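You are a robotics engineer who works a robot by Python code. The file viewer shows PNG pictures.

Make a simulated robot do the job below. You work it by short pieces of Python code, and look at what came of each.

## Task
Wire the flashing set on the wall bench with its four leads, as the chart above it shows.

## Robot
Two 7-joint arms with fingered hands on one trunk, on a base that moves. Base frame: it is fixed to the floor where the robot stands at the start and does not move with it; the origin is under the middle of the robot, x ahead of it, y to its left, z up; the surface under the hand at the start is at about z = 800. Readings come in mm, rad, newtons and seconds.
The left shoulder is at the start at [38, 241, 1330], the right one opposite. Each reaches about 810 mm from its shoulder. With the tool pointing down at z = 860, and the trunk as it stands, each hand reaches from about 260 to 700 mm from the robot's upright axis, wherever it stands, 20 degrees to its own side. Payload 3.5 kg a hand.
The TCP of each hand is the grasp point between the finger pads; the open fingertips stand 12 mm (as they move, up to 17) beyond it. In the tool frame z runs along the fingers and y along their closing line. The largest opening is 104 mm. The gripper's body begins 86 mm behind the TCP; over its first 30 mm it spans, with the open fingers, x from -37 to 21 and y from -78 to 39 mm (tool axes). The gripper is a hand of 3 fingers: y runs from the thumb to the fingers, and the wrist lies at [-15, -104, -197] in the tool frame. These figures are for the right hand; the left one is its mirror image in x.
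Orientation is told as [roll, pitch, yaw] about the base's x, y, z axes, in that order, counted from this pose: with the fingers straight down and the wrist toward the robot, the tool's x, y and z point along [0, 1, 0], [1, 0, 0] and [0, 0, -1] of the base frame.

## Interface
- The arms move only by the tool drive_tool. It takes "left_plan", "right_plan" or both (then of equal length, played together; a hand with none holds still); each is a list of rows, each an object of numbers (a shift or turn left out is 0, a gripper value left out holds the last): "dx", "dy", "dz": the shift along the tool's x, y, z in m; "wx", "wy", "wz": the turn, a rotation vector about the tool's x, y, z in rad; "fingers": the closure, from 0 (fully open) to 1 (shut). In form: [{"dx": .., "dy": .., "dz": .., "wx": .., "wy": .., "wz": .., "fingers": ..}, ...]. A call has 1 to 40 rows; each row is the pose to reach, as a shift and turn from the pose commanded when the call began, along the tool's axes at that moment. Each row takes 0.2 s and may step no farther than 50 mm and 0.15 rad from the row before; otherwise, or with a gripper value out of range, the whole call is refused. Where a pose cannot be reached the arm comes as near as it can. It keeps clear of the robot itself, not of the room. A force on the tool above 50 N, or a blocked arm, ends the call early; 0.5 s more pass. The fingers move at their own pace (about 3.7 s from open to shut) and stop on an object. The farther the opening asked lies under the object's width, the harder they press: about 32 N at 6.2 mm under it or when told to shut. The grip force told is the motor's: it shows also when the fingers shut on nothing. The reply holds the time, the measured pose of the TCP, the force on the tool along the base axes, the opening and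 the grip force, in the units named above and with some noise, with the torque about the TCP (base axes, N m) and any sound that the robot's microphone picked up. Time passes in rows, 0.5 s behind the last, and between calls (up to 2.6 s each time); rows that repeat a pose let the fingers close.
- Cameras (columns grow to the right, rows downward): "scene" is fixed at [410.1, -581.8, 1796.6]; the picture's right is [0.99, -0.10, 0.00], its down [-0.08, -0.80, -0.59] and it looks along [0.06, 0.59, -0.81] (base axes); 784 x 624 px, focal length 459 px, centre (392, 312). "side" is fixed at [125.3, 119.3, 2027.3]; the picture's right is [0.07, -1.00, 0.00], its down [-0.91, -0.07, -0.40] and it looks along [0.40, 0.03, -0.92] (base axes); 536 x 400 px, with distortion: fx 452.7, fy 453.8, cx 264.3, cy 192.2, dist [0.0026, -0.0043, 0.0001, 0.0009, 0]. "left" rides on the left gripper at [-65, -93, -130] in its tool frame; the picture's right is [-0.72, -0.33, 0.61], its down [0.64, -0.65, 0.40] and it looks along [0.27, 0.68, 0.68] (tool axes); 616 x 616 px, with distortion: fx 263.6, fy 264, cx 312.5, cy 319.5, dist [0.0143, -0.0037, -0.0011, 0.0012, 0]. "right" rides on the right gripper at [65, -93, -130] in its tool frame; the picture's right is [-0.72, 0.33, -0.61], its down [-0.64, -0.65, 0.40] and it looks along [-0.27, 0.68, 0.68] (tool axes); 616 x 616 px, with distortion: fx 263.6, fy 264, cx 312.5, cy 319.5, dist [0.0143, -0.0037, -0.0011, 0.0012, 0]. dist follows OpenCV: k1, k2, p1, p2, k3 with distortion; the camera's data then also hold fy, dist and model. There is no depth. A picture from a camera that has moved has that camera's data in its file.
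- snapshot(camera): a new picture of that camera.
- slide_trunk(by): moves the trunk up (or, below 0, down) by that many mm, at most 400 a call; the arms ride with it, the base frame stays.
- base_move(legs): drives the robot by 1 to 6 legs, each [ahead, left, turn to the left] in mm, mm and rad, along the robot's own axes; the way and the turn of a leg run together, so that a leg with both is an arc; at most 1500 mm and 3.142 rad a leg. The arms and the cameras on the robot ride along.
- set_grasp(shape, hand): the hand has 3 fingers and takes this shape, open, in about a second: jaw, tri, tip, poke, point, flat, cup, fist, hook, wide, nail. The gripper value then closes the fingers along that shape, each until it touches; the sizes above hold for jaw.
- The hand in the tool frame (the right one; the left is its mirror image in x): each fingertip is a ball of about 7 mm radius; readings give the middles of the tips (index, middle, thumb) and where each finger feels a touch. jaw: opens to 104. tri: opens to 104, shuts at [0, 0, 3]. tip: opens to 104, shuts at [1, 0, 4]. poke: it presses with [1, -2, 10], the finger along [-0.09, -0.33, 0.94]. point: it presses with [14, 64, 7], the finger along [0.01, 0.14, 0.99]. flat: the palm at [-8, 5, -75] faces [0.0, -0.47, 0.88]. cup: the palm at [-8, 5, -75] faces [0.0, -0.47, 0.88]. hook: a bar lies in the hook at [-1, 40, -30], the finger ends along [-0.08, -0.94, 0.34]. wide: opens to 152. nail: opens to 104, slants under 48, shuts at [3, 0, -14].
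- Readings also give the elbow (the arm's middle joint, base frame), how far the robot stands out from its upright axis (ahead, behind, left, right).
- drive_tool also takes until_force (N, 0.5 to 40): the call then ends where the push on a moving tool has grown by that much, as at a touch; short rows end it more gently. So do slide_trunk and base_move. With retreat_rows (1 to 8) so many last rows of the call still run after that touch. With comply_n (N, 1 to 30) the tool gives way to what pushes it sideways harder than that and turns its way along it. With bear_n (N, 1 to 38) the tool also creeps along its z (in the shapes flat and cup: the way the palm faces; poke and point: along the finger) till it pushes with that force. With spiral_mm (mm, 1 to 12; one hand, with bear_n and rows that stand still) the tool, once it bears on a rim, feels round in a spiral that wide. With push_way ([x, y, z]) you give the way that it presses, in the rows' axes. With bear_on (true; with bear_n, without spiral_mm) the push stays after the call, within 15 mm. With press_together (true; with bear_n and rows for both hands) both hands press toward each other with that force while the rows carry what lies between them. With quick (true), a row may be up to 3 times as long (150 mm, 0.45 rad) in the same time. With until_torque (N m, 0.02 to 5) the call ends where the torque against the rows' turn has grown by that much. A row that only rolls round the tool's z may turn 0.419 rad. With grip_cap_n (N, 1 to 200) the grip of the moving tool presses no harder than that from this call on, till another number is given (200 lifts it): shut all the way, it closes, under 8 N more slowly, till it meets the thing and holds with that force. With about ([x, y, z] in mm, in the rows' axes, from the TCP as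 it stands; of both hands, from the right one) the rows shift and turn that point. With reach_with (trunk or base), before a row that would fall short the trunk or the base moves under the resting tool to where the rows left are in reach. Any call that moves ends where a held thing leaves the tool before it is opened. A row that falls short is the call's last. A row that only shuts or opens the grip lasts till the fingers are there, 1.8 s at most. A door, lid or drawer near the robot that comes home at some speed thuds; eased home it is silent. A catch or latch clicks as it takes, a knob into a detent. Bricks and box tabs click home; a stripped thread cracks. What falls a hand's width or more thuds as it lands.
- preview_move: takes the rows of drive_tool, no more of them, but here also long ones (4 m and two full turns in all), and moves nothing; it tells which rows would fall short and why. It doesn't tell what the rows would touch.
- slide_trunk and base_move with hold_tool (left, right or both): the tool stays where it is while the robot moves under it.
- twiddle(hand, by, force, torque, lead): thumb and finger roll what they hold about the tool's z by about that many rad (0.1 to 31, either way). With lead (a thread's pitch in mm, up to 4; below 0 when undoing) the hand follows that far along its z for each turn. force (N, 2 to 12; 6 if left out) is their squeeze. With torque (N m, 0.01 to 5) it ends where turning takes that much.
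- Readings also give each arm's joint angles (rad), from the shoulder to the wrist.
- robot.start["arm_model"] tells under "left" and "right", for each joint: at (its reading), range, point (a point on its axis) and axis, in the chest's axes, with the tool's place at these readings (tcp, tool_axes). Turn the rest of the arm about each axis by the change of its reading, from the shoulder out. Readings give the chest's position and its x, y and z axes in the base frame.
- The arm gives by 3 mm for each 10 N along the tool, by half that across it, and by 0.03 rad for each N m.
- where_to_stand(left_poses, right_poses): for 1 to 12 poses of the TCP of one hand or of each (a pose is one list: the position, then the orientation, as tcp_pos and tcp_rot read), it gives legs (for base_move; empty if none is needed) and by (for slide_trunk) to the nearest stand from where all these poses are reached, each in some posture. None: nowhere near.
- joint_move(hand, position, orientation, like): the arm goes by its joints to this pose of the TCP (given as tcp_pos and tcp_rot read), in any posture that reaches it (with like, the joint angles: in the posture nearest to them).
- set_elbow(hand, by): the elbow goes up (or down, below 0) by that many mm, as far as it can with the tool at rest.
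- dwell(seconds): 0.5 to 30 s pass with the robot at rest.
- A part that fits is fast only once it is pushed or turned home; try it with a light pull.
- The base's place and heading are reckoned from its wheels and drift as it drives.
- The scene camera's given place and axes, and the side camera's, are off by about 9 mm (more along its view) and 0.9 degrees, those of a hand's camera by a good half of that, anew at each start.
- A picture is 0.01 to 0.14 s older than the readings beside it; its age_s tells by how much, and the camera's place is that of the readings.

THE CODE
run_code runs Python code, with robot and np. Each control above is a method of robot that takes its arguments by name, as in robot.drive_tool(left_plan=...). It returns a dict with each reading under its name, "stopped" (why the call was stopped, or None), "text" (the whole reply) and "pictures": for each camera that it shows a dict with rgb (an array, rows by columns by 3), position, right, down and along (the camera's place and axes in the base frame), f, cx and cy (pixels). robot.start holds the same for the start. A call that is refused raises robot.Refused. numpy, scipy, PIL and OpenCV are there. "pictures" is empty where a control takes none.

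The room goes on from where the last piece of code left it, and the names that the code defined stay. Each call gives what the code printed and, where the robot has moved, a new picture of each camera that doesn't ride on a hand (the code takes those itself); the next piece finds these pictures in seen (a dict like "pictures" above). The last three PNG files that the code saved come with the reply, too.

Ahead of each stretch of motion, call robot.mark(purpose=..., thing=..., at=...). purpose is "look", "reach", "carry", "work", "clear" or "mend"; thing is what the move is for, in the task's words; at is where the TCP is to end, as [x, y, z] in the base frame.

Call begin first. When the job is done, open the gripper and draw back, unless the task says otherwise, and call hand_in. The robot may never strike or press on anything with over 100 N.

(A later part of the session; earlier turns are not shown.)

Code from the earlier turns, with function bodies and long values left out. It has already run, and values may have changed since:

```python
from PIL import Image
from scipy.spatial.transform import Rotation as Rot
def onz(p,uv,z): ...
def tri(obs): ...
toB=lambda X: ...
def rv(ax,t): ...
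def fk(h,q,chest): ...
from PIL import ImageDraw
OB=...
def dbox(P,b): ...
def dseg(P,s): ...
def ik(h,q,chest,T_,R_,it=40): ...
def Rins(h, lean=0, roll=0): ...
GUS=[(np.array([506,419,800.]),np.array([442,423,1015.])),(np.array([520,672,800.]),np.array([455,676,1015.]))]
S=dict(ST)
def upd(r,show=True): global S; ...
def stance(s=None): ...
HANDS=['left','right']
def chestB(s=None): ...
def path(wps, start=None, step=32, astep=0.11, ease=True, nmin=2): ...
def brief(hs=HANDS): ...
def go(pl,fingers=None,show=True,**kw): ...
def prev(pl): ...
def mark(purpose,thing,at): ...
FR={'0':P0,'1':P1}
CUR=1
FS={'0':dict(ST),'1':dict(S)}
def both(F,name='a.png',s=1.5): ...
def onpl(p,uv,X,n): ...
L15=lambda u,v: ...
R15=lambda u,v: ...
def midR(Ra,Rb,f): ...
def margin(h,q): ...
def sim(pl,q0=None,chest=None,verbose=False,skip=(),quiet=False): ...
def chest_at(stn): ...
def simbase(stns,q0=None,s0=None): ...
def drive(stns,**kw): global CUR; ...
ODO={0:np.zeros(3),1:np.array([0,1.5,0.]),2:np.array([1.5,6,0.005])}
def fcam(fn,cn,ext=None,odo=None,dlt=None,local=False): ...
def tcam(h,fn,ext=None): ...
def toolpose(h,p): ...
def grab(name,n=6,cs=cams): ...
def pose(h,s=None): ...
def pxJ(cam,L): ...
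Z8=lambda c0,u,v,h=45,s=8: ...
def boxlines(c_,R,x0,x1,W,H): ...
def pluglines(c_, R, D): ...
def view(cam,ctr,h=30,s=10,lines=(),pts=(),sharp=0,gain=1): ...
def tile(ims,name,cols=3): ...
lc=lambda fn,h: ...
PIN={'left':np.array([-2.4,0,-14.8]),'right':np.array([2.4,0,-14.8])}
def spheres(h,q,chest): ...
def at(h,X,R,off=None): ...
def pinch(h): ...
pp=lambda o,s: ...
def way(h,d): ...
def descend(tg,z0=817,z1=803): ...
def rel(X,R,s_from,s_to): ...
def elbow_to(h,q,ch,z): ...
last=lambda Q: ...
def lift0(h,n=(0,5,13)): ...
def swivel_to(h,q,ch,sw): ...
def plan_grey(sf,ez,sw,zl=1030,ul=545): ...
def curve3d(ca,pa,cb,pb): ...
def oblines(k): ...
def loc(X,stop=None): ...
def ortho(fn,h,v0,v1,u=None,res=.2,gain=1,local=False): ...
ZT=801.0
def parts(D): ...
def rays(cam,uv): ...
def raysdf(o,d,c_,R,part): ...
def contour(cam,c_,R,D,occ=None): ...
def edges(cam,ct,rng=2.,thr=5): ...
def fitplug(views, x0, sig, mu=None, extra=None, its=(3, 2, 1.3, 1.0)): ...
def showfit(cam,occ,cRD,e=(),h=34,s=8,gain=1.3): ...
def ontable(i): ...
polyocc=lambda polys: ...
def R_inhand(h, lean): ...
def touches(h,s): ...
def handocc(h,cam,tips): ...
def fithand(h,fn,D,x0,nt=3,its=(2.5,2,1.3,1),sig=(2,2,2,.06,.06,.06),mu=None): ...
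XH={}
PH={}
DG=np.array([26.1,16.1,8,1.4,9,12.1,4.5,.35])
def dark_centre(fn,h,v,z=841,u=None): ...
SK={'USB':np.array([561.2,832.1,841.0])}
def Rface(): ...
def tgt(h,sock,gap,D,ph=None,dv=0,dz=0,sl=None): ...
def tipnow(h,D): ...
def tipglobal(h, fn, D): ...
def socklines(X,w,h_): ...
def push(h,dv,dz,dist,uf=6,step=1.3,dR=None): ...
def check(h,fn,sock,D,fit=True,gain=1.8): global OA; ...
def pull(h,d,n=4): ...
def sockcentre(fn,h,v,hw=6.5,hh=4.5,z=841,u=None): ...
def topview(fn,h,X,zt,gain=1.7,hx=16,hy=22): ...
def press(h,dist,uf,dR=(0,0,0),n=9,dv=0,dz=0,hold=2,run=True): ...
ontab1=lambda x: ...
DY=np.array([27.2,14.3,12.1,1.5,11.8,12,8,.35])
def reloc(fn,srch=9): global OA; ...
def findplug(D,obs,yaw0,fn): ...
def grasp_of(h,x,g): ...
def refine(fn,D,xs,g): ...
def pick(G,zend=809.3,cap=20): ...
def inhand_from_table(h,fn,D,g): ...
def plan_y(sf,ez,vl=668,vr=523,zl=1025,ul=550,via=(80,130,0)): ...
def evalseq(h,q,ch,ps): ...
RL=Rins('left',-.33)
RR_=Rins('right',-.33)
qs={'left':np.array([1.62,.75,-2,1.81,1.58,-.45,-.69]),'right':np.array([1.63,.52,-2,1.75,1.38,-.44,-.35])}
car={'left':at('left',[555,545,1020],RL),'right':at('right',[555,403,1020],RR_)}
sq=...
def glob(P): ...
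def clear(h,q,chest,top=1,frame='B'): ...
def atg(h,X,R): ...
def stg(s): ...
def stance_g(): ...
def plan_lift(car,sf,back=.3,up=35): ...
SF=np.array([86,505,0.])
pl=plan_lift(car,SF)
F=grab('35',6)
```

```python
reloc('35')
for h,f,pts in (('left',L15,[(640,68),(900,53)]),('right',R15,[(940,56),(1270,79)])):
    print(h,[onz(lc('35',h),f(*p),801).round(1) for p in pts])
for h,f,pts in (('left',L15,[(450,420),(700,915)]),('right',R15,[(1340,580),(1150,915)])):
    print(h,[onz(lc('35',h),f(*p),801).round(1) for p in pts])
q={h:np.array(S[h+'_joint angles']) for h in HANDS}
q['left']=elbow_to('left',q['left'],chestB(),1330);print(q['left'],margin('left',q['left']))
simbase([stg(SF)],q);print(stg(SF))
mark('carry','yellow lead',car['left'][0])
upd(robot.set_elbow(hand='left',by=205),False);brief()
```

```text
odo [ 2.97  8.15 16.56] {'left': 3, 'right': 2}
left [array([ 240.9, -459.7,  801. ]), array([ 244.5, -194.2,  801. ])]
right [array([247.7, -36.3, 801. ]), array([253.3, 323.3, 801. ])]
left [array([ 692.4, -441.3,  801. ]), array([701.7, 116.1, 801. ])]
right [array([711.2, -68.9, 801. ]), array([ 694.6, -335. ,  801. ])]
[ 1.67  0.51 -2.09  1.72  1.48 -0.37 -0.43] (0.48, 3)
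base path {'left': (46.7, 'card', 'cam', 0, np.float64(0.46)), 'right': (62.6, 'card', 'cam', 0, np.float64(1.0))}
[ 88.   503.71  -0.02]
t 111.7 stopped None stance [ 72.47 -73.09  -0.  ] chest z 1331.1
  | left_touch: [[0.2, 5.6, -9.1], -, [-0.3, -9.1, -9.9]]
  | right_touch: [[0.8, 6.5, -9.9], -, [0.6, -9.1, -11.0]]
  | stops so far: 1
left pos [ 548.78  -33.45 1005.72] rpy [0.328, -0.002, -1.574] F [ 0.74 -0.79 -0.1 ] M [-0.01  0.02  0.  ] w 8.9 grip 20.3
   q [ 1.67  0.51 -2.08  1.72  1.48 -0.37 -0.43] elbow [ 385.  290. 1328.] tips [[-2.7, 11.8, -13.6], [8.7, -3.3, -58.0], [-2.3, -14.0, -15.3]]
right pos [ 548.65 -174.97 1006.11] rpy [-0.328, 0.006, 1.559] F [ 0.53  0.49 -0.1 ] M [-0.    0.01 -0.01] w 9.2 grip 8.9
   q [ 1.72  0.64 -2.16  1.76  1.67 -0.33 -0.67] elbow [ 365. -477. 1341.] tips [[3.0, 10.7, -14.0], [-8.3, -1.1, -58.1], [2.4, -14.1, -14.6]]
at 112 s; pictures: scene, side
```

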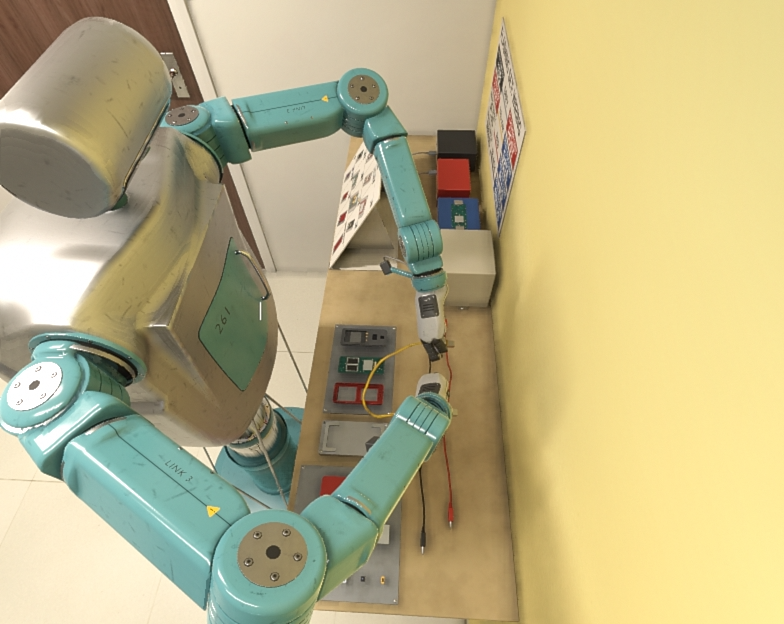

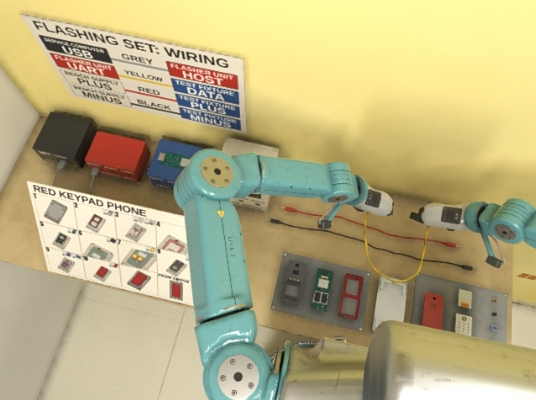

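```python
drive([stg(SF)])
F=grab('36',8);reloc('36');print(stance_g());both(F)
for h in HANDS: print(h,clear(h,S[h+'_joint angles'],chestB(),3))
```

```text
t 115.1 stopped None stance [ 87.97 510.54  -0.02] chest z 1330.5
  | left_touch: [[0.3, 5.7, -8.6], -, [-1.6, -8.9, -10.9]]
  | right_touch: [[1.8, 6.2, -9.5], -, [3.2, -9.2, -13.9]]
  | stops so far: 1
left pos [ 567.75  540.81 1005.36] rpy [0.326, 0.0, -1.591] F [-0.32  0.76 -0.5 ] M [ 0.    0.   -0.02] w 9.0 grip 20.0
   q [ 1.66  0.52 -2.08  1.72  1.48 -0.37 -0.43] elbow [ 412.  868. 1328.] tips [[-4.1, 10.4, -12.7], [8.7, -3.3, -58.0], [-2.9, -13.8, -14.8]]
right pos [ 565.41  398.84 1005.82] rpy [-0.328, 0.004, 1.541] F [-0.18  1.09 -0.4 ] M [ 0.01 -0.05  0.05] w 9.0 grip 8.9
   q [ 1.73  0.64 -2.17  1.76  1.67 -0.33 -0.67] elbow [ 374.  101. 1344.] tips [[3.4, 10.4, -12.6], [-8.3, -1.1, -58.1], [2.4, -14.1, -14.6]]
odo [ 2.84 -1.32 15.2 ] {'left': 7, 'right': 7}
[ 86.13 502.92  -0.01]
left [(50.8, 'card', 'cam'), (72.7, 'lwall', 'elbow'), (112.5, 'gus', 'cam')]
right [(65.2, 'card', 'cam'), (70.6, 'psu', 'ttip'), (130.5, 'wall', 'mid')]
at 115 s; pictures: scene, side, a.png
```

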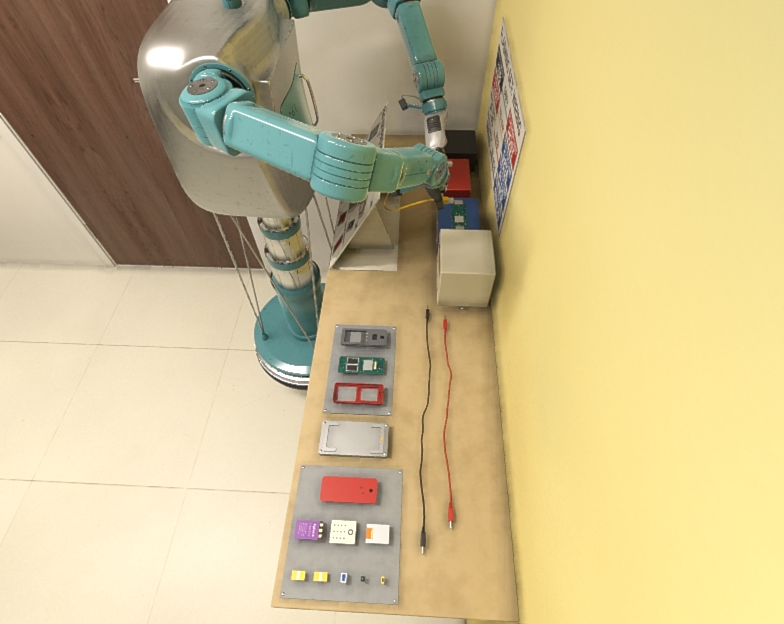

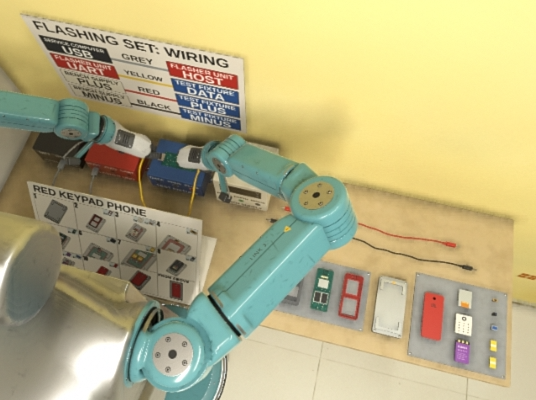

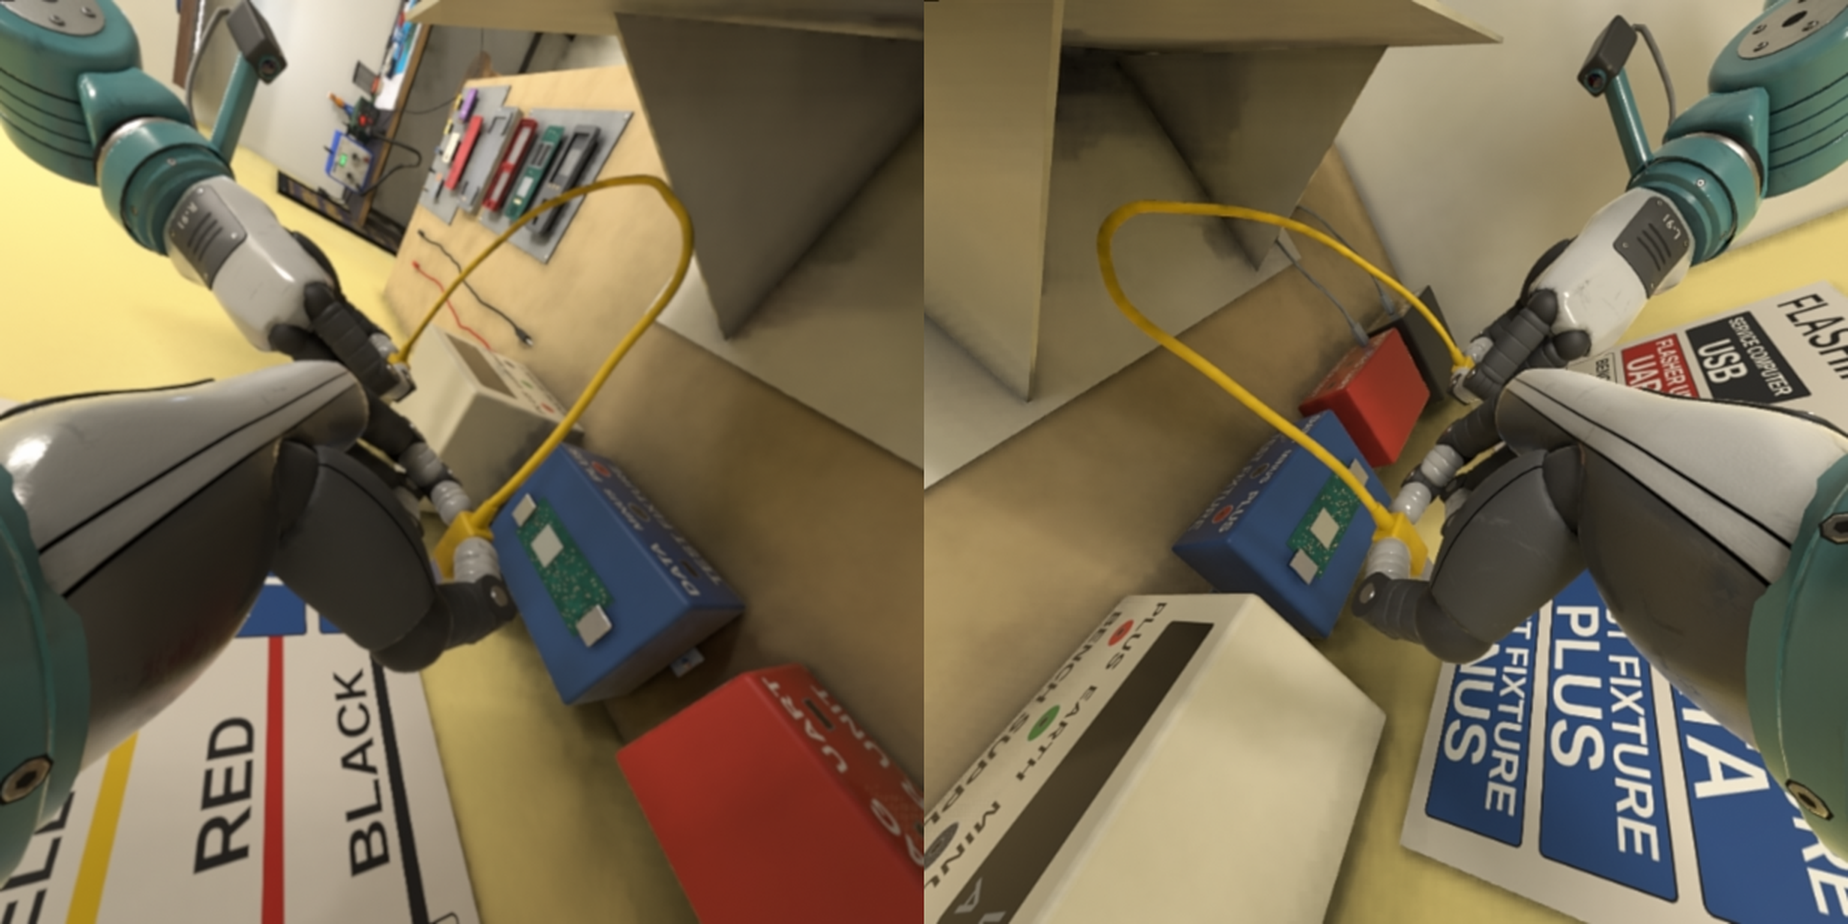

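```python
cl,cr=fcam('36','left'),fcam('36','right')
print('gus foot',tri([(cl,L15(727,338)),(cr,R15(1031,400))]))
for p in [(616,14),(660,150),(700,275),(724,338)]: print(onpl(cl,L15(*p),np.array([0,426,0.]),np.array([0,1.,0])).round(1))
for p in [(1056,40),(1045,200),(1031,398)]: print(onpl(cr,R15(*p),np.array([441,426,803.]),np.array([.96,0,.27])).round(1))
print('card corners',onz(cl,L15(408,18),1064),onz(cr,R15(1502,40),1064))
tile([ortho('36','left',400,700,res=.2,gain=1.8),ortho('36','right',230,530,res=.2,gain=1.5)],'a.png',1)
for h,vs in (('left',((632.3,6.5,4.5),(542.8,6.5,4.5),(491.8,5,5),(440.8,5,5))),('right',((542.8,6.5,4.5),(491.8,5,5),(440.8,5,5),(346.7,5,5),(298.6,5,5)))):
    print(h,[sockcentre('36',h,*v).round(2)[1:].tolist() for v in vs])
# other hand's camera box
ims=[]
for h,o in (('left','right'),('right','left')):
    T,R=pose(o);m=np.array([1 if o=='right' else -1,1,1]);cm=lc('36',h)
    ims.append(view(cm,T+R@(m*[71,-108,-145]),45,7,pts=[T+R@(m*[71,-108,-145]),T+R@(m*[65,-93,-130])],lines=[(T+R@(m*[71,-108,-145]),T+R@(m*[71,-108,-145])+d) for d in np.array([[-19,0,0],[0,0,-19]])]))
tile(ims,'b.png')
```

```text
gus foot (array([437.17, 425.23, 805.1 ]), [array([-0.6,  0.7]), array([-0.9, -0.8])])
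[ 378.7  426.  1006.5]
[395.3 426.  952.3]
[420.1 426.  872.9]
[437.6 426.  809.1]
[385.7 418.7 999.7]
[399.5 419.8 950.7]
[437.9 422.3 814.1]
card corners [ 407.64  340.53 1064.  ] [ 402.93  768.47 1064.  ]
left [[632.5, 839.9, 0.96], [544.05, 840.3, 0.91], [492.85, 841.7, 0.86], [442.3, 841.55, 0.67]]
right [[544.3, 842.5, 0.73], [490.85, 841.75, 0.85], [440.9, 842.3, 0.89], [346.4, 842.0, 0.96], [298.6, 842.1, 0.98]]
view origin 131 -17
view origin 404 -8
at 115 s; pictures: a.png, b.png
```

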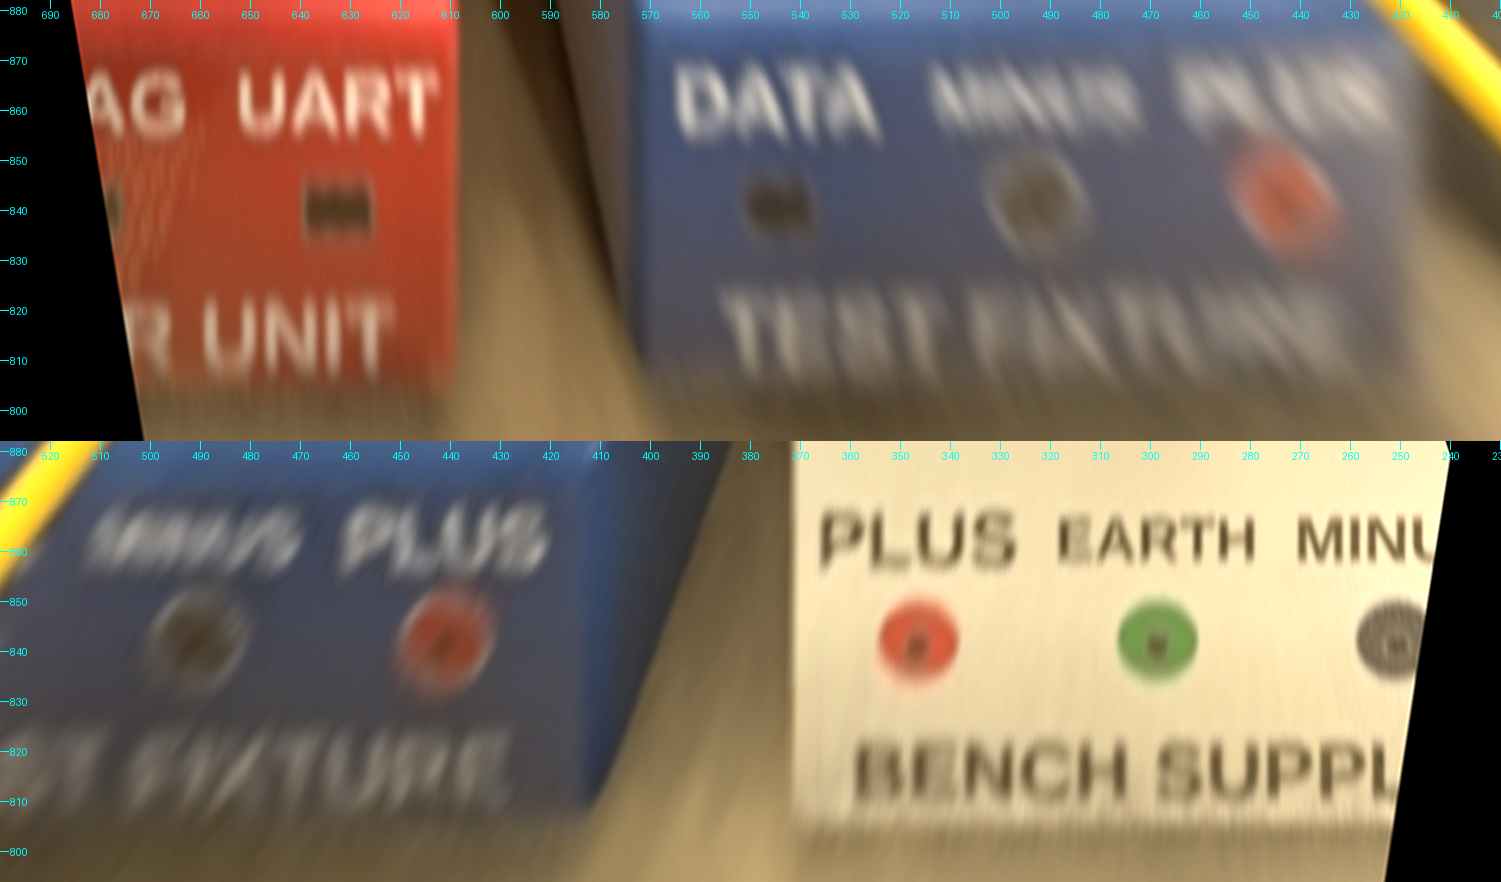

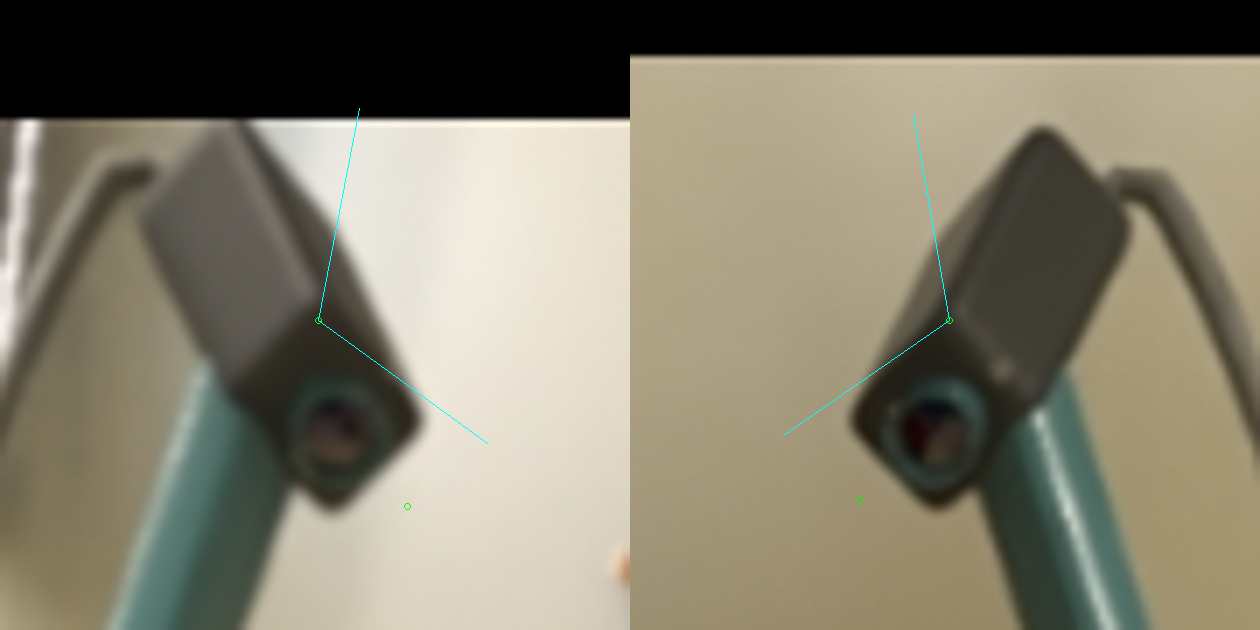

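```python
SK.update({'DATA':np.array([561.6,543.4,840.8]),'FM':np.array([561.7,492.1,840.8]),'FP':np.array([561.7,441.3,840.8])})
ims=[]
for h in HANDS:
    XH[h],PH[h],im=fithand(h,'36',DY,XH[h],nt=3);ims.append(im)
tile(ims,'a.png')
pre=tgt('left','UART',4.5,DY);print(pre[0]+pre[1]@PIN['left'],Rot.from_matrix(pre[1]@RL.T).as_rotvec())
pl=path({'left':[atg('left',[558,590,952],RL),atg('left',[541,618,900],RL),atg('left',[525,630,862],RL),pre],
         'right':[atg('right',[558,450,955],RR_),atg('right',[552,478,918],RR_),atg('right',[546,490,904],RR_),atg('right',[545,492,902],RR_)]},step=22)
Q=sim(pl)
for h in HANDS: print(h,[(glob(p+R@(PH[h][0]+PH[h][1][:,0]*DY[4]))[[0,2]]).round().tolist() for p,R in pl[h]])
```

```text
left 36 front [15.15 -0.37 -4.29] roll,pitch,yaw deg [-2.01  5.01 -2.52] +- [0.34 0.48 0.48] [2.36 0.96 1.23] tip [25.93  0.17  0.48] ymid -1.32 44
right 36 front [-15.92   0.49  -2.78] roll,pitch,yaw deg [1.77 5.24 5.26] +- [0.36 0.46 0.52] [1.91 0.78 0.96] tip [-26.65   1.59   2.02] ymid -1.37 50
[528.47 631.8  843.76] [ 0.03 -0.09  0.03]
left 12 rows, unreached 0 margin (0.47, 3, 2) dq 0.51 end q [ 1.    0.7  -1.76  1.54  0.95 -0.28 -0.54] elbow [ 336.  916. 1182.] [(-13.9, 'card', 'fore', 11), (21.6, 'red', 'mid', 9), (25.3, 'lwall', 'elbow', 11), (29.9, 'blue', 'dip', 7)]
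right 12 rows, unreached 0 margin (0.41, 3, 0) dq 0.06 end q [ 1.35  0.34 -2.05  1.45  1.16 -0.28 -0.29] elbow [ 398.  183. 1238.] [(21.0, 'card', 'cam', 4), (22.0, 'blue', 'ttip', 11), (35.7, 'psu', 'thumb', 4), (47.4, 'pcb', 'ttip', 8)]
arm-arm 43
left [[590.0, 1008.0], [590.0, 995.0], [590.0, 979.0], [590.0, 962.0], [590.0, 945.0], [586.0, 928.0], [579.0, 911.0], [572.0, 893.0], [562.0, 875.0], [557.0, 856.0], [556.0, 846.0], [557.0, 841.0]]
right [[591.0, 1006.0], [591.0, 993.0], [591.0, 977.0], [591.0, 962.0], [591.0, 947.0], [590.0, 934.0], [587.0, 921.0], [585.0, 911.0], [581.0, 903.0], [579.0, 897.0], [578.0, 896.0], [578.0, 896.0]]
at 115 s; pictures: a.png
```

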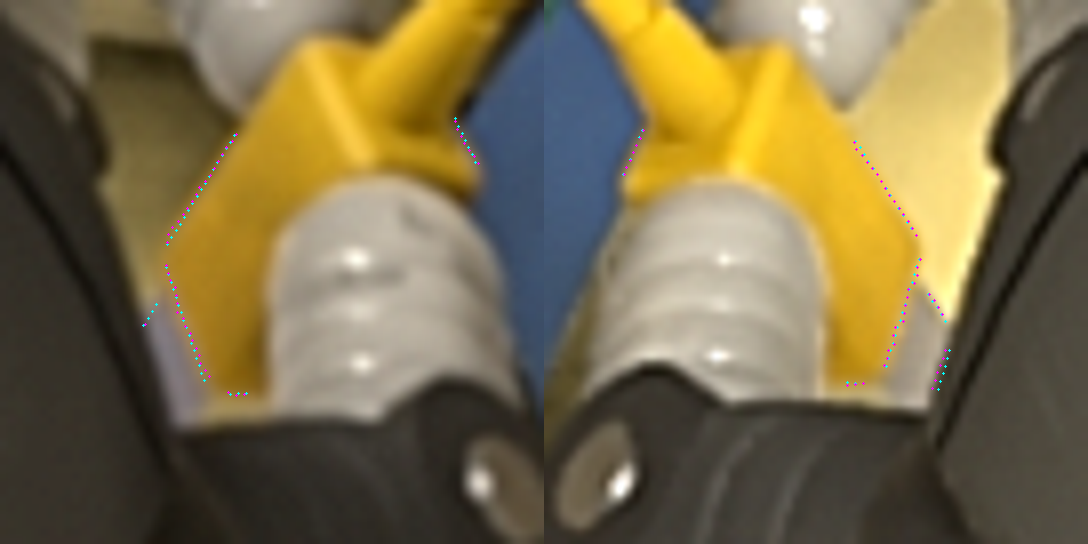

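```python
ims=[]
for h,ct in (('left',(308,364)),('right',(317,364))):
    for fn in ('34','35','36'):
        im=Image.fromarray(view(tcam(h,fn),ct,30,10,sharp=1,gain=1.3 if (h,fn)==('left','34') else 1));d=ImageDraw.Draw(im)
        for k in range(0,600,50):
            for j in range(0,600,50): d.ellipse([k-1,j-1,k+1,j+1],fill='cyan')
        ims.append(np.array(im))
tile(ims,'a.png')
```

```text
view origin 278 334
view origin 278 334
view origin 278 334
view origin 287 334
view origin 287 334
view origin 287 334
at 115 s; pictures: a.png
```

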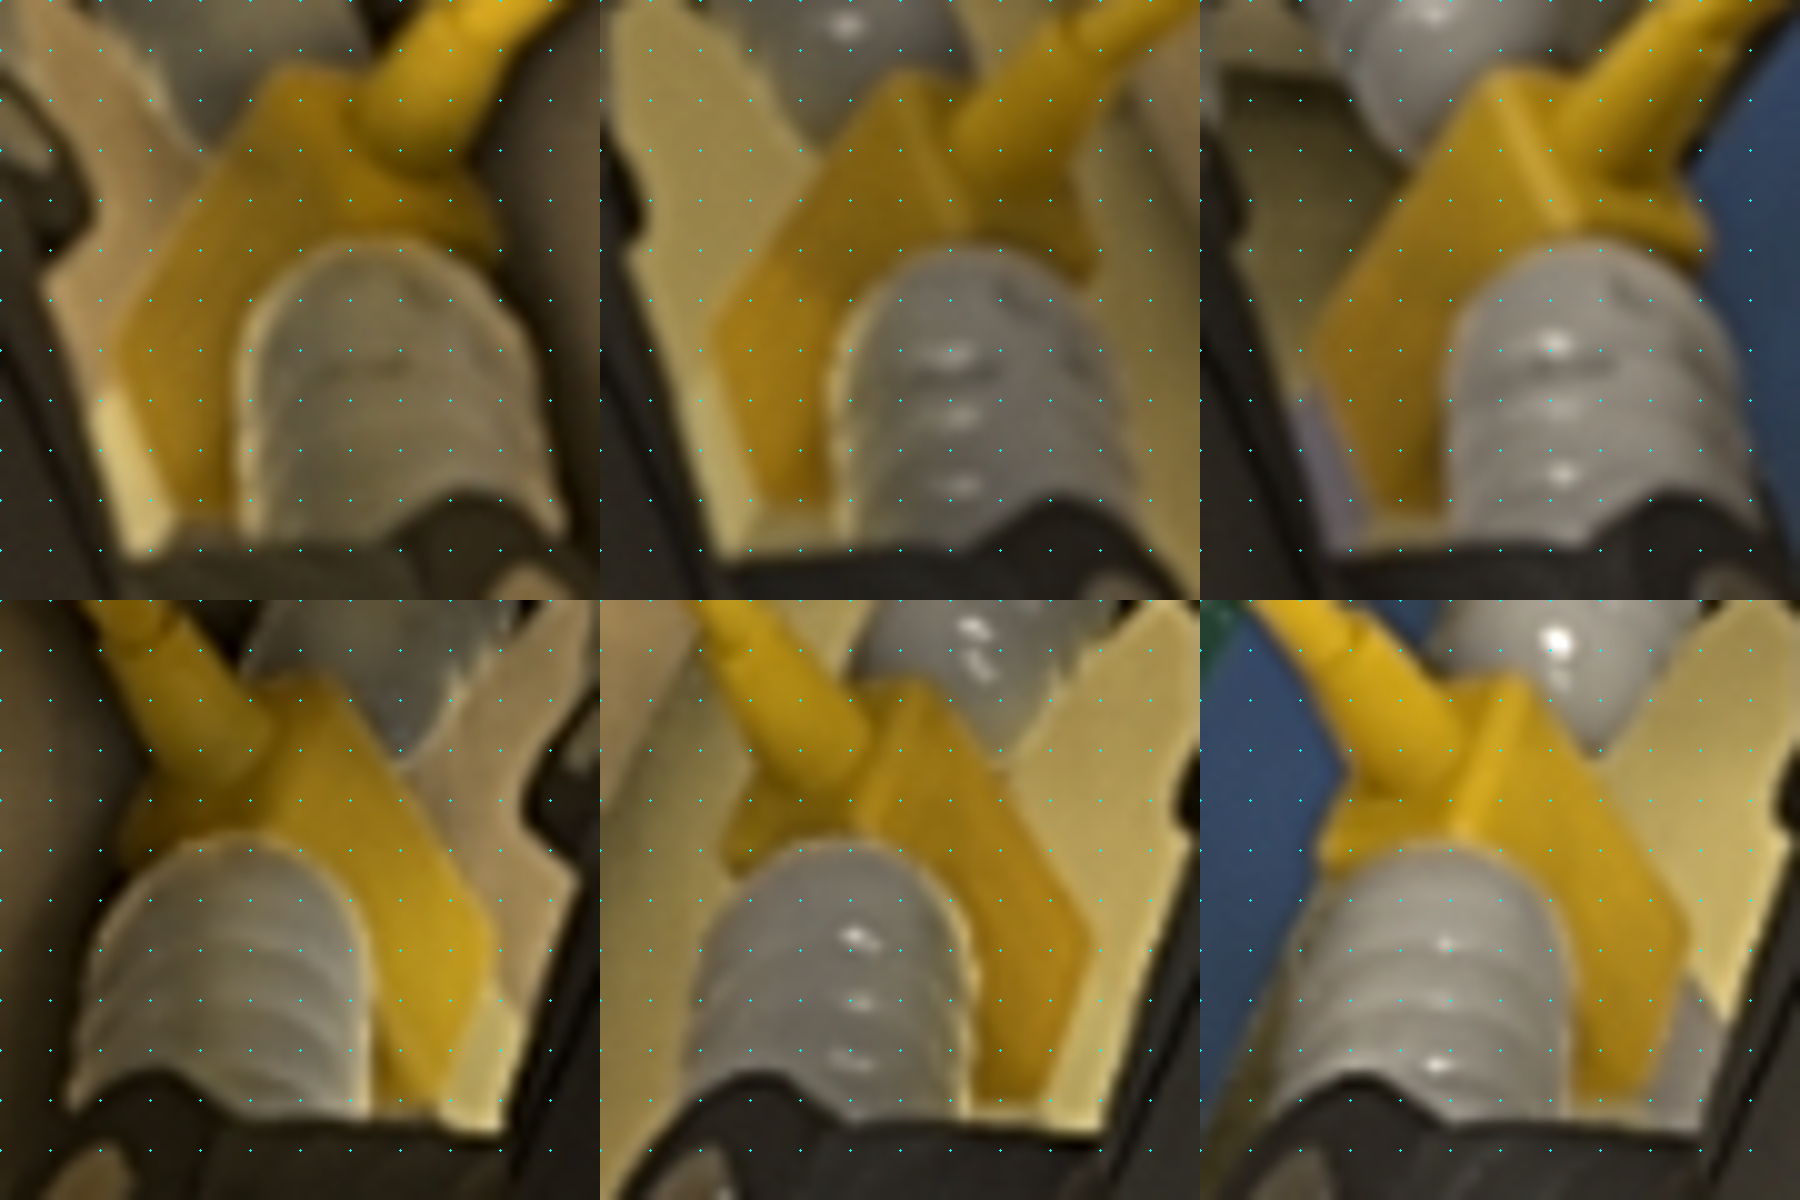

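```python
print(DG)
for D in ([26,14,12,1.5,12,11.7,8,.35],[26,14,11,1.5,12,11.7,8,.35],[26.5,14,11.5,1.5,12,11.7,8,.35]):
    ims=[];print(D)
    for h,s in (('left',1),('right',-1)):
        for fn in ('34','35','36'):
            x_,p_,im=fithand(h,fn,D,np.array([15.5*s,-1,-5.5,0,0,0]),nt=1,its=(3,2,1.3,1));ims.append(im)
            if fn=='34':
                T,R=pose(h,FS['34']);print('    on table z',(T+R@p_[0])[2],'want',ZT+D[2]/2)
    if D[2]==12: tile(ims,'a.png')
```

```text
[26.1  16.1   8.    1.4   9.   12.1   4.5   0.35]
[26, 14, 12, 1.5, 12, 11.7, 8, 0.35]
left 34 front [15.68 -0.47 -4.5 ] roll,pitch,yaw deg [-1.37  0.29 -0.98] +- [0.43 0.62 0.7 ] [2.32 1.53 1.62] tip [27.01 -0.26 -0.56] ymid -0.82 45
    on table z 805.3315674568622 want 807.0
left 35 front [15.45 -0.41 -4.9 ] roll,pitch,yaw deg [ 0.73  2.12 -2.13] +- [0.35 0.58 0.51] [2.11 1.04 1.64] tip [26.64  0.03 -0.6 ] ymid -1.15 41
left 36 front [14.62 -1.15 -5.63] roll,pitch,yaw deg [-2.85  2.08 -0.73] +- [0.32 0.47 0.45] [2.53 1.09 1.3 ] tip [25.83 -0.99 -1.33] ymid -1.4 43
right 34 front [-15.24  -1.13  -4.65] roll,pitch,yaw deg [2.3  1.83 0.48] +- [0.37 0.49 0.54] [2.35 1.13 1.28] tip [-26.46  -1.02  -0.41] ymid -1.33 43
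    on table z 805.5126387202523 want 807.0
right 35 front [-15.67  -1.25  -4.29] roll,pitch,yaw deg [0.53 1.69 0.33] +- [0.32 0.48 0.47] [1.93 0.86 1.26] tip [-26.9   -1.17  -0.07] ymid -1.32 44
right 36 front [-15.44  -0.72  -4.18] roll,pitch,yaw deg [1.68 1.96 2.21] +- [0.32 0.43 0.48] [1.98 0.92 1.01] tip [-26.65  -0.25   0.09] ymid -1.47 47
[26, 14, 11, 1.5, 12, 11.7, 8, 0.35]
left 34 front [15.48 -1.21 -5.6 ] roll,pitch,yaw deg [-0.74 -0.59  1.07] +- [0.38 0.53 0.6 ] [2.32 1.27 1.47] tip [26.87 -1.43 -1.83] ymid -0.82 45
    on table z 806.3120968497201 want 806.5
left 35 front [15.36 -0.77 -6.05] roll,pitch,yaw deg [ 0.63 -0.25 -1.12] +- [0.33 0.52 0.49] [2.13 1.02 1.51] tip [26.73 -0.53 -2.22] ymid -1.15 43
left 36 front [14.41 -1.42 -6.78] roll,pitch,yaw deg [-2.15 -0.22  0.1 ] +- [0.32 0.5  0.45] [2.53 1.01 1.44] tip [25.78 -1.45 -2.94] ymid -1.4 42
right 34 front [-14.98  -1.97  -5.89] roll,pitch,yaw deg [ 1.46  0.34 -2.01] +- [0.34 0.49 0.52] [2.21 1.11 1.42] tip [-26.3   -2.39  -1.93] ymid -1.33 40
    on table z 806.5969564154517 want 806.5
right 35 front [-15.42  -1.98  -5.58] roll,pitch,yaw deg [ 0.04 -0.17 -1.81] +- [0.31 0.47 0.46] [2.   0.93 1.34] tip [-26.77  -2.36  -1.72] ymid -1.32 44
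right 36 front [-15.03  -1.74  -5.58] roll,pitch,yaw deg [ 0.86  0.43 -0.78] +- [0.32 0.43 0.48] [2.09 0.92 1.16] tip [-26.35  -1.9   -1.6 ] ymid -1.47 45
[26.5, 14, 11.5, 1.5, 12, 11.7, 8, 0.35]
left 34 front [15.76 -0.54 -4.66] roll,pitch,yaw deg [-1.45  0.94 -0.79] +- [0.37 0.48 0.58] [2.27 1.38 1.26] tip [27.05 -0.37 -0.58] ymid -0.82 46
    on table z 805.5083832801034 want 806.75
left 35 front [15.61 -0.25 -5.06] roll,pitch,yaw deg [ 0.43  1.95 -2.61] +- [0.34 0.55 0.49] [2.04 0.96 1.53] tip [26.81  0.3  -0.78] ymid -1.15 43
left 36 front [14.64 -1.35 -5.86] roll,pitch,yaw deg [-2.75  2.57 -0.21] +- [0.32 0.46 0.44] [2.44 0.97 1.28] tip [25.81 -1.29 -1.46] ymid -1.4 44
right 34 front [-15.29  -1.23  -4.86] roll,pitch,yaw deg [1.93 2.27 0.2 ] +- [0.35 0.49 0.53] [2.32 1.03 1.3 ] tip [-26.48  -1.18  -0.53] ymid -1.33 43
    on table z 805.7247527095302 want 806.75
right 35 front [-15.72  -1.3   -4.53] roll,pitch,yaw deg [0.47 1.97 0.16] +- [0.31 0.46 0.46] [1.85 0.81 1.22] tip [-26.93  -1.27  -0.25] ymid -1.32 45
right 36 front [-15.41  -0.93  -4.52] roll,pitch,yaw deg [1.2  2.39 1.67] +- [0.32 0.42 0.48] [1.89 0.86 1.03] tip [-26.58  -0.58  -0.16] ymid -1.47 47
at 115 s; pictures: a.png
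```

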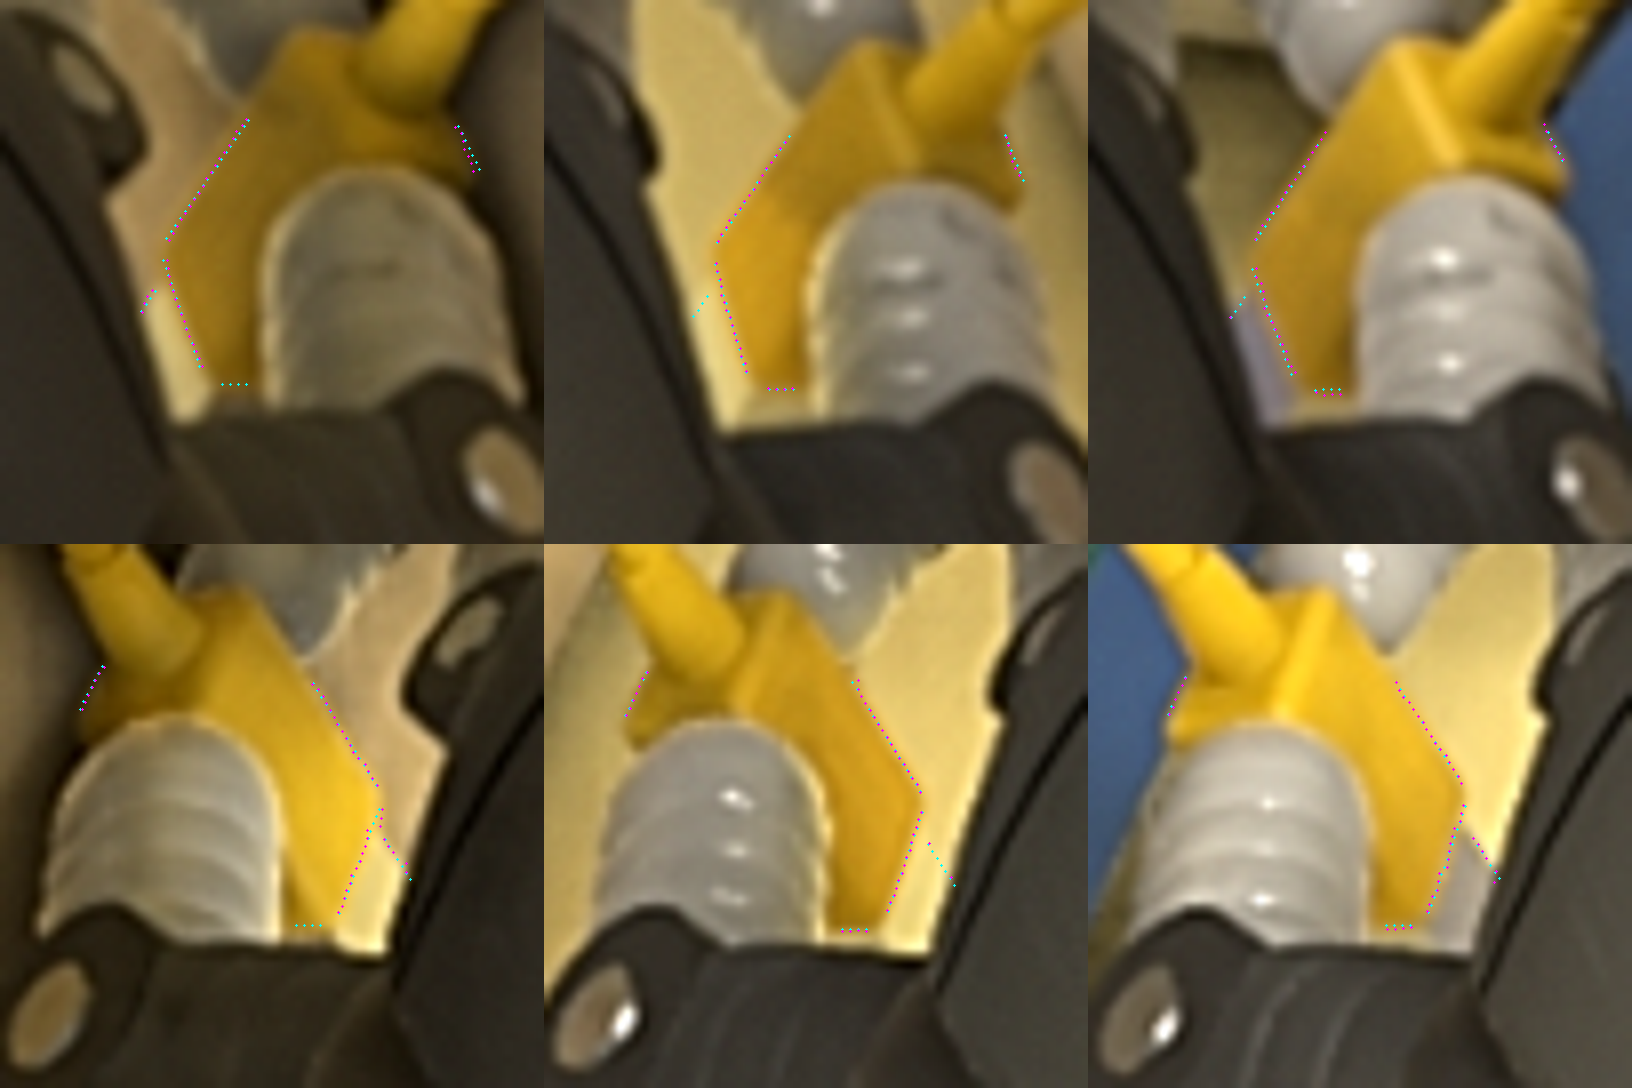

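```python
DY=np.array([26,14,11.1,1.5,12,11.7,8,.35])
for h,s in (('left',1),('right',-1)):
    XH[h],PH[h],im=fithand(h,'36',DY,np.array([15.1*s,-1.3,-6,0,0,0]),nt=3,sig=(1,1,.7,.02,.02,.05))
pre=tgt('left','UART',4.5,DY);print(pre[0]+pre[1]@PIN['left'],Rot.from_matrix(pre[1]@RL.T).as_rotvec())
RLu=Rins('left',-.27)
pl=path({'left':[atg('left',[555,590,952],RLu),atg('left',[532,618,900],RLu),atg('left',[523,630,866],RLu),pre],
         'right':[atg('right',[558,450,955],RR_),atg('right',[552,478,918],RR_),atg('right',[546,490,904],RR_),atg('right',[545,492,902],RR_)]},step=20)
Q=sim(pl)
for (p,R),q in zip(pl['left'],Q['left']): print((glob(p+R@(PH['left'][0]+PH['left'][1][:,0]*DY[4]))).round(),q,clear('left',q,chestB(),3))
```

```text
left 36 front [14.48 -1.23 -6.53] roll,pitch,yaw deg [-0.35 -0.07  0.22] +- [0.26 0.43 0.35] [1.09 0.82 1.38] tip [25.83 -1.28 -2.65] ymid -1.32 39
right 36 front [-15.03  -1.73  -5.58] roll,pitch,yaw deg [ 0.08  0.27 -0.87] +- [0.26 0.35 0.36] [1.04 0.73 1.02] tip [-26.36  -1.91  -1.64] ymid -1.37 44
[529.88 631.97 843.67] [ 0.01  0.   -0.02]
left 13 rows, unreached 0 margin (0.49, 3, 0) dq 0.09 end q [ 1.2   0.64 -2.03  1.46  1.72 -0.17 -1.1 ] elbow [ 366.  900. 1213.] [(7.8, 'card', 'fore', 12), (20.5, 'red', 'mid', 12), (32.5, 'lwall', 'elbow', 9), (35.6, 'blue', 'dip', 8)]
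right 13 rows, unreached 0 margin (0.41, 3, 0) dq 0.06 end q [ 1.35  0.34 -2.04  1.45  1.16 -0.29 -0.29] elbow [ 398.  182. 1238.] [(20.3, 'card', 'cam', 4), (22.0, 'blue', 'ttip', 12), (35.0, 'psu', 'thumb', 4), (47.4, 'pcb', 'ttip', 9)]
arm-arm 43
[ 589.  546. 1011.] [ 1.65  0.53 -2.08  1.71  1.49 -0.37 -0.46] [(47.4, 'card', 'cam'), (70.0, 'lwall', 'elbow'), (108.2, 'gus', 'cam')]
[ 589.  555. 1000.] [ 1.63  0.54 -2.08  1.7   1.53 -0.36 -0.52] [(40.3, 'card', 'cam'), (65.3, 'lwall', 'elbow'), (99.4, 'gus', 'cam')]
[588. 567. 984.] [ 1.59  0.56 -2.08  1.67  1.58 -0.35 -0.61] [(32.0, 'card', 'cam'), (59.6, 'lwall', 'elbow'), (89.0, 'gus', 'cam')]
[587. 577. 969.] [ 1.55  0.58 -2.07  1.65  1.64 -0.35 -0.7 ] [(26.1, 'card', 'cam'), (54.6, 'lwall', 'elbow'), (80.2, 'gus', 'cam')]
[586. 588. 954.] [ 1.5   0.6  -2.06  1.62  1.69 -0.35 -0.79] [(23.5, 'card', 'cam'), (50.4, 'lwall', 'elbow'), (72.9, 'blue', 'tip')]
[583. 597. 939.] [ 1.46  0.62 -2.05  1.59  1.72 -0.34 -0.86] [(23.4, 'card', 'cam'), (46.2, 'lwall', 'elbow'), (58.2, 'red', 'ttip')]
[576. 606. 924.] [ 1.43  0.63 -2.05  1.59  1.71 -0.32 -0.88] [(23.8, 'card', 'cam'), (41.6, 'lwall', 'elbow'), (45.1, 'red', 'ttip')]
[568. 614. 908.] [ 1.39  0.65 -2.06  1.59  1.7  -0.29 -0.91] [(24.2, 'card', 'cam'), (35.0, 'red', 'ttip'), (37.5, 'lwall', 'elbow')]
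[561. 621. 893.] [ 1.35  0.66 -2.06  1.58  1.71 -0.27 -0.95] [(26.4, 'card', 'cam'), (28.7, 'red', 'ttip'), (34.8, 'lwall', 'elbow')]
[556. 628. 876.] [ 1.3   0.67 -2.04  1.55  1.73 -0.25 -1.02] [(25.8, 'red', 'mid'), (26.4, 'card', 'fore'), (32.5, 'lwall', 'elbow')]
[553. 632. 858.] [ 1.24  0.66 -2.02  1.51  1.75 -0.23 -1.08] [(16.3, 'card', 'fore'), (22.8, 'red', 'mid'), (34.3, 'lwall', 'elbow')]
[555. 632. 847.] [ 1.21  0.65 -2.03  1.48  1.73 -0.19 -1.09] [(10.2, 'card', 'fore'), (21.6, 'red', 'mid'), (36.4, 'blue', 'mid2')]
[557. 632. 841.] [ 1.2   0.64 -2.03  1.46  1.72 -0.17 -1.1 ] [(7.8, 'card', 'fore'), (20.5, 'red', 'mid'), (35.8, 'blue', 'mid2')]
at 115 s; pictures: none, as the robot has not moved
```

```python
p1=(pre[0]+[-2,0,14],pre[1])
pl=path({'left':[atg('left',[555,590,952],RLu),atg('left',[533,618,902],RLu),atg('left',[526,628,876],RLu),p1],
         'right':[atg('right',[558,450,955],RR_),atg('right',[552,478,918],RR_),atg('right',[546,490,904],RR_),atg('right',[545,492,902],RR_)]},step=20)
sim(pl)
mark('carry','yellow lead plug to flasher UART',pre[0])
go(pl)
print({h:clear(h,S[h+'_joint angles'],chestB(),3) for h in HANDS})
e,an=check('left','37','UART',DY);both(FR['37'],'b.png')
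```

```text
left 12 rows, unreached 0 margin (0.47, 3, 11) dq 0.09 end q [ 1.27  0.65 -2.1   1.52  1.62 -0.15 -0.96] elbow [ 371.  903. 1229.] [(10.5, 'card', 'fore', 11), (21.8, 'red', 'mid', 10), (32.8, 'lwall', 'elbow', 9), (35.7, 'blue', 'dip', 8)]
right 12 rows, unreached 0 margin (0.41, 3, 0) dq 0.06 end q [ 1.35  0.34 -2.05  1.45  1.16 -0.28 -0.29] elbow [ 398.  182. 1238.] [(20.3, 'card', 'cam', 4), (22.0, 'blue', 'ttip', 11), (35.0, 'psu', 'thumb', 4), (47.7, 'pcb', 'ttip', 8)]
arm-arm 43
t 118.2 stopped None stance [ 87.99 511.05  -0.02] chest z 1331.9
  | left_touch: [[-0.4, 5.5, -8.8], -, [-0.7, -8.7, -10.7]]
  | right_touch: [[2.4, 6.2, -10.2], -, [3.4, -8.0, -12.8]]
  | left joints allow a turn about the tool's z of: [3.491, 0.0]
  | right joints allow a turn about the tool's z of: [2.094, 0.0]
  | stops so far: 1
left pos [534.75 633.02 844.19] rpy [0.33, 0.006, -1.587] F [0.45 0.38 0.6 ] M [0.01 0.01 0.03] w 9.7 grip 20.3
   q [ 1.25  0.65 -2.07  1.52  1.57 -0.16 -0.93] elbow [ 370.  909. 1226.] tips [[-3.9, 11.1, -14.3], [8.7, -3.3, -58.0], [-2.9, -13.8, -14.8]]
right pos [554.43 494.66 888.92] rpy [-0.328, 0.004, 1.558] F [ 0.15  0.33 -1.2 ] M [-0.05  0.01  0.02] w 9.0 grip 9.0
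   q [ 1.37  0.33 -2.08  1.45  1.18 -0.26 -0.28] elbow [ 401.  187. 1242.] tips [[3.4, 10.4, -12.6], [-8.3, -1.1, -58.1], [4.4, -15.4, -14.8]]
{'left': [(10.6, 'card', 'fore'), (21.8, 'red', 'mid'), (33.0, 'lwall', 'elbow')], 'right': [(22.3, 'blue', 'tip'), (34.3, 'card', 'cam'), (47.2, 'pcb', 'ttip')]}
matches 6 dlt [-0.08  0.19  0.1   0.    0.    0.  ] odo [ 2.51 -1.42 14.39]
left 37 front [14.65 -2.11 -7.21] roll,pitch,yaw deg [-0.07 -0.31  2.32] +- [0.3  0.49 0.48] [2.63 1.17 1.47] tip [26.01 -2.59 -3.39] ymid -1.36 38
tip - socket [-6.85  2.43 14.65] angles [ 0.27 -0.33  2.23] by readings [-6.73  2.33 14.55]
view origin 271 338
view origin 169 236
at 118 s; pictures: scene, side, a.png, b.png
```

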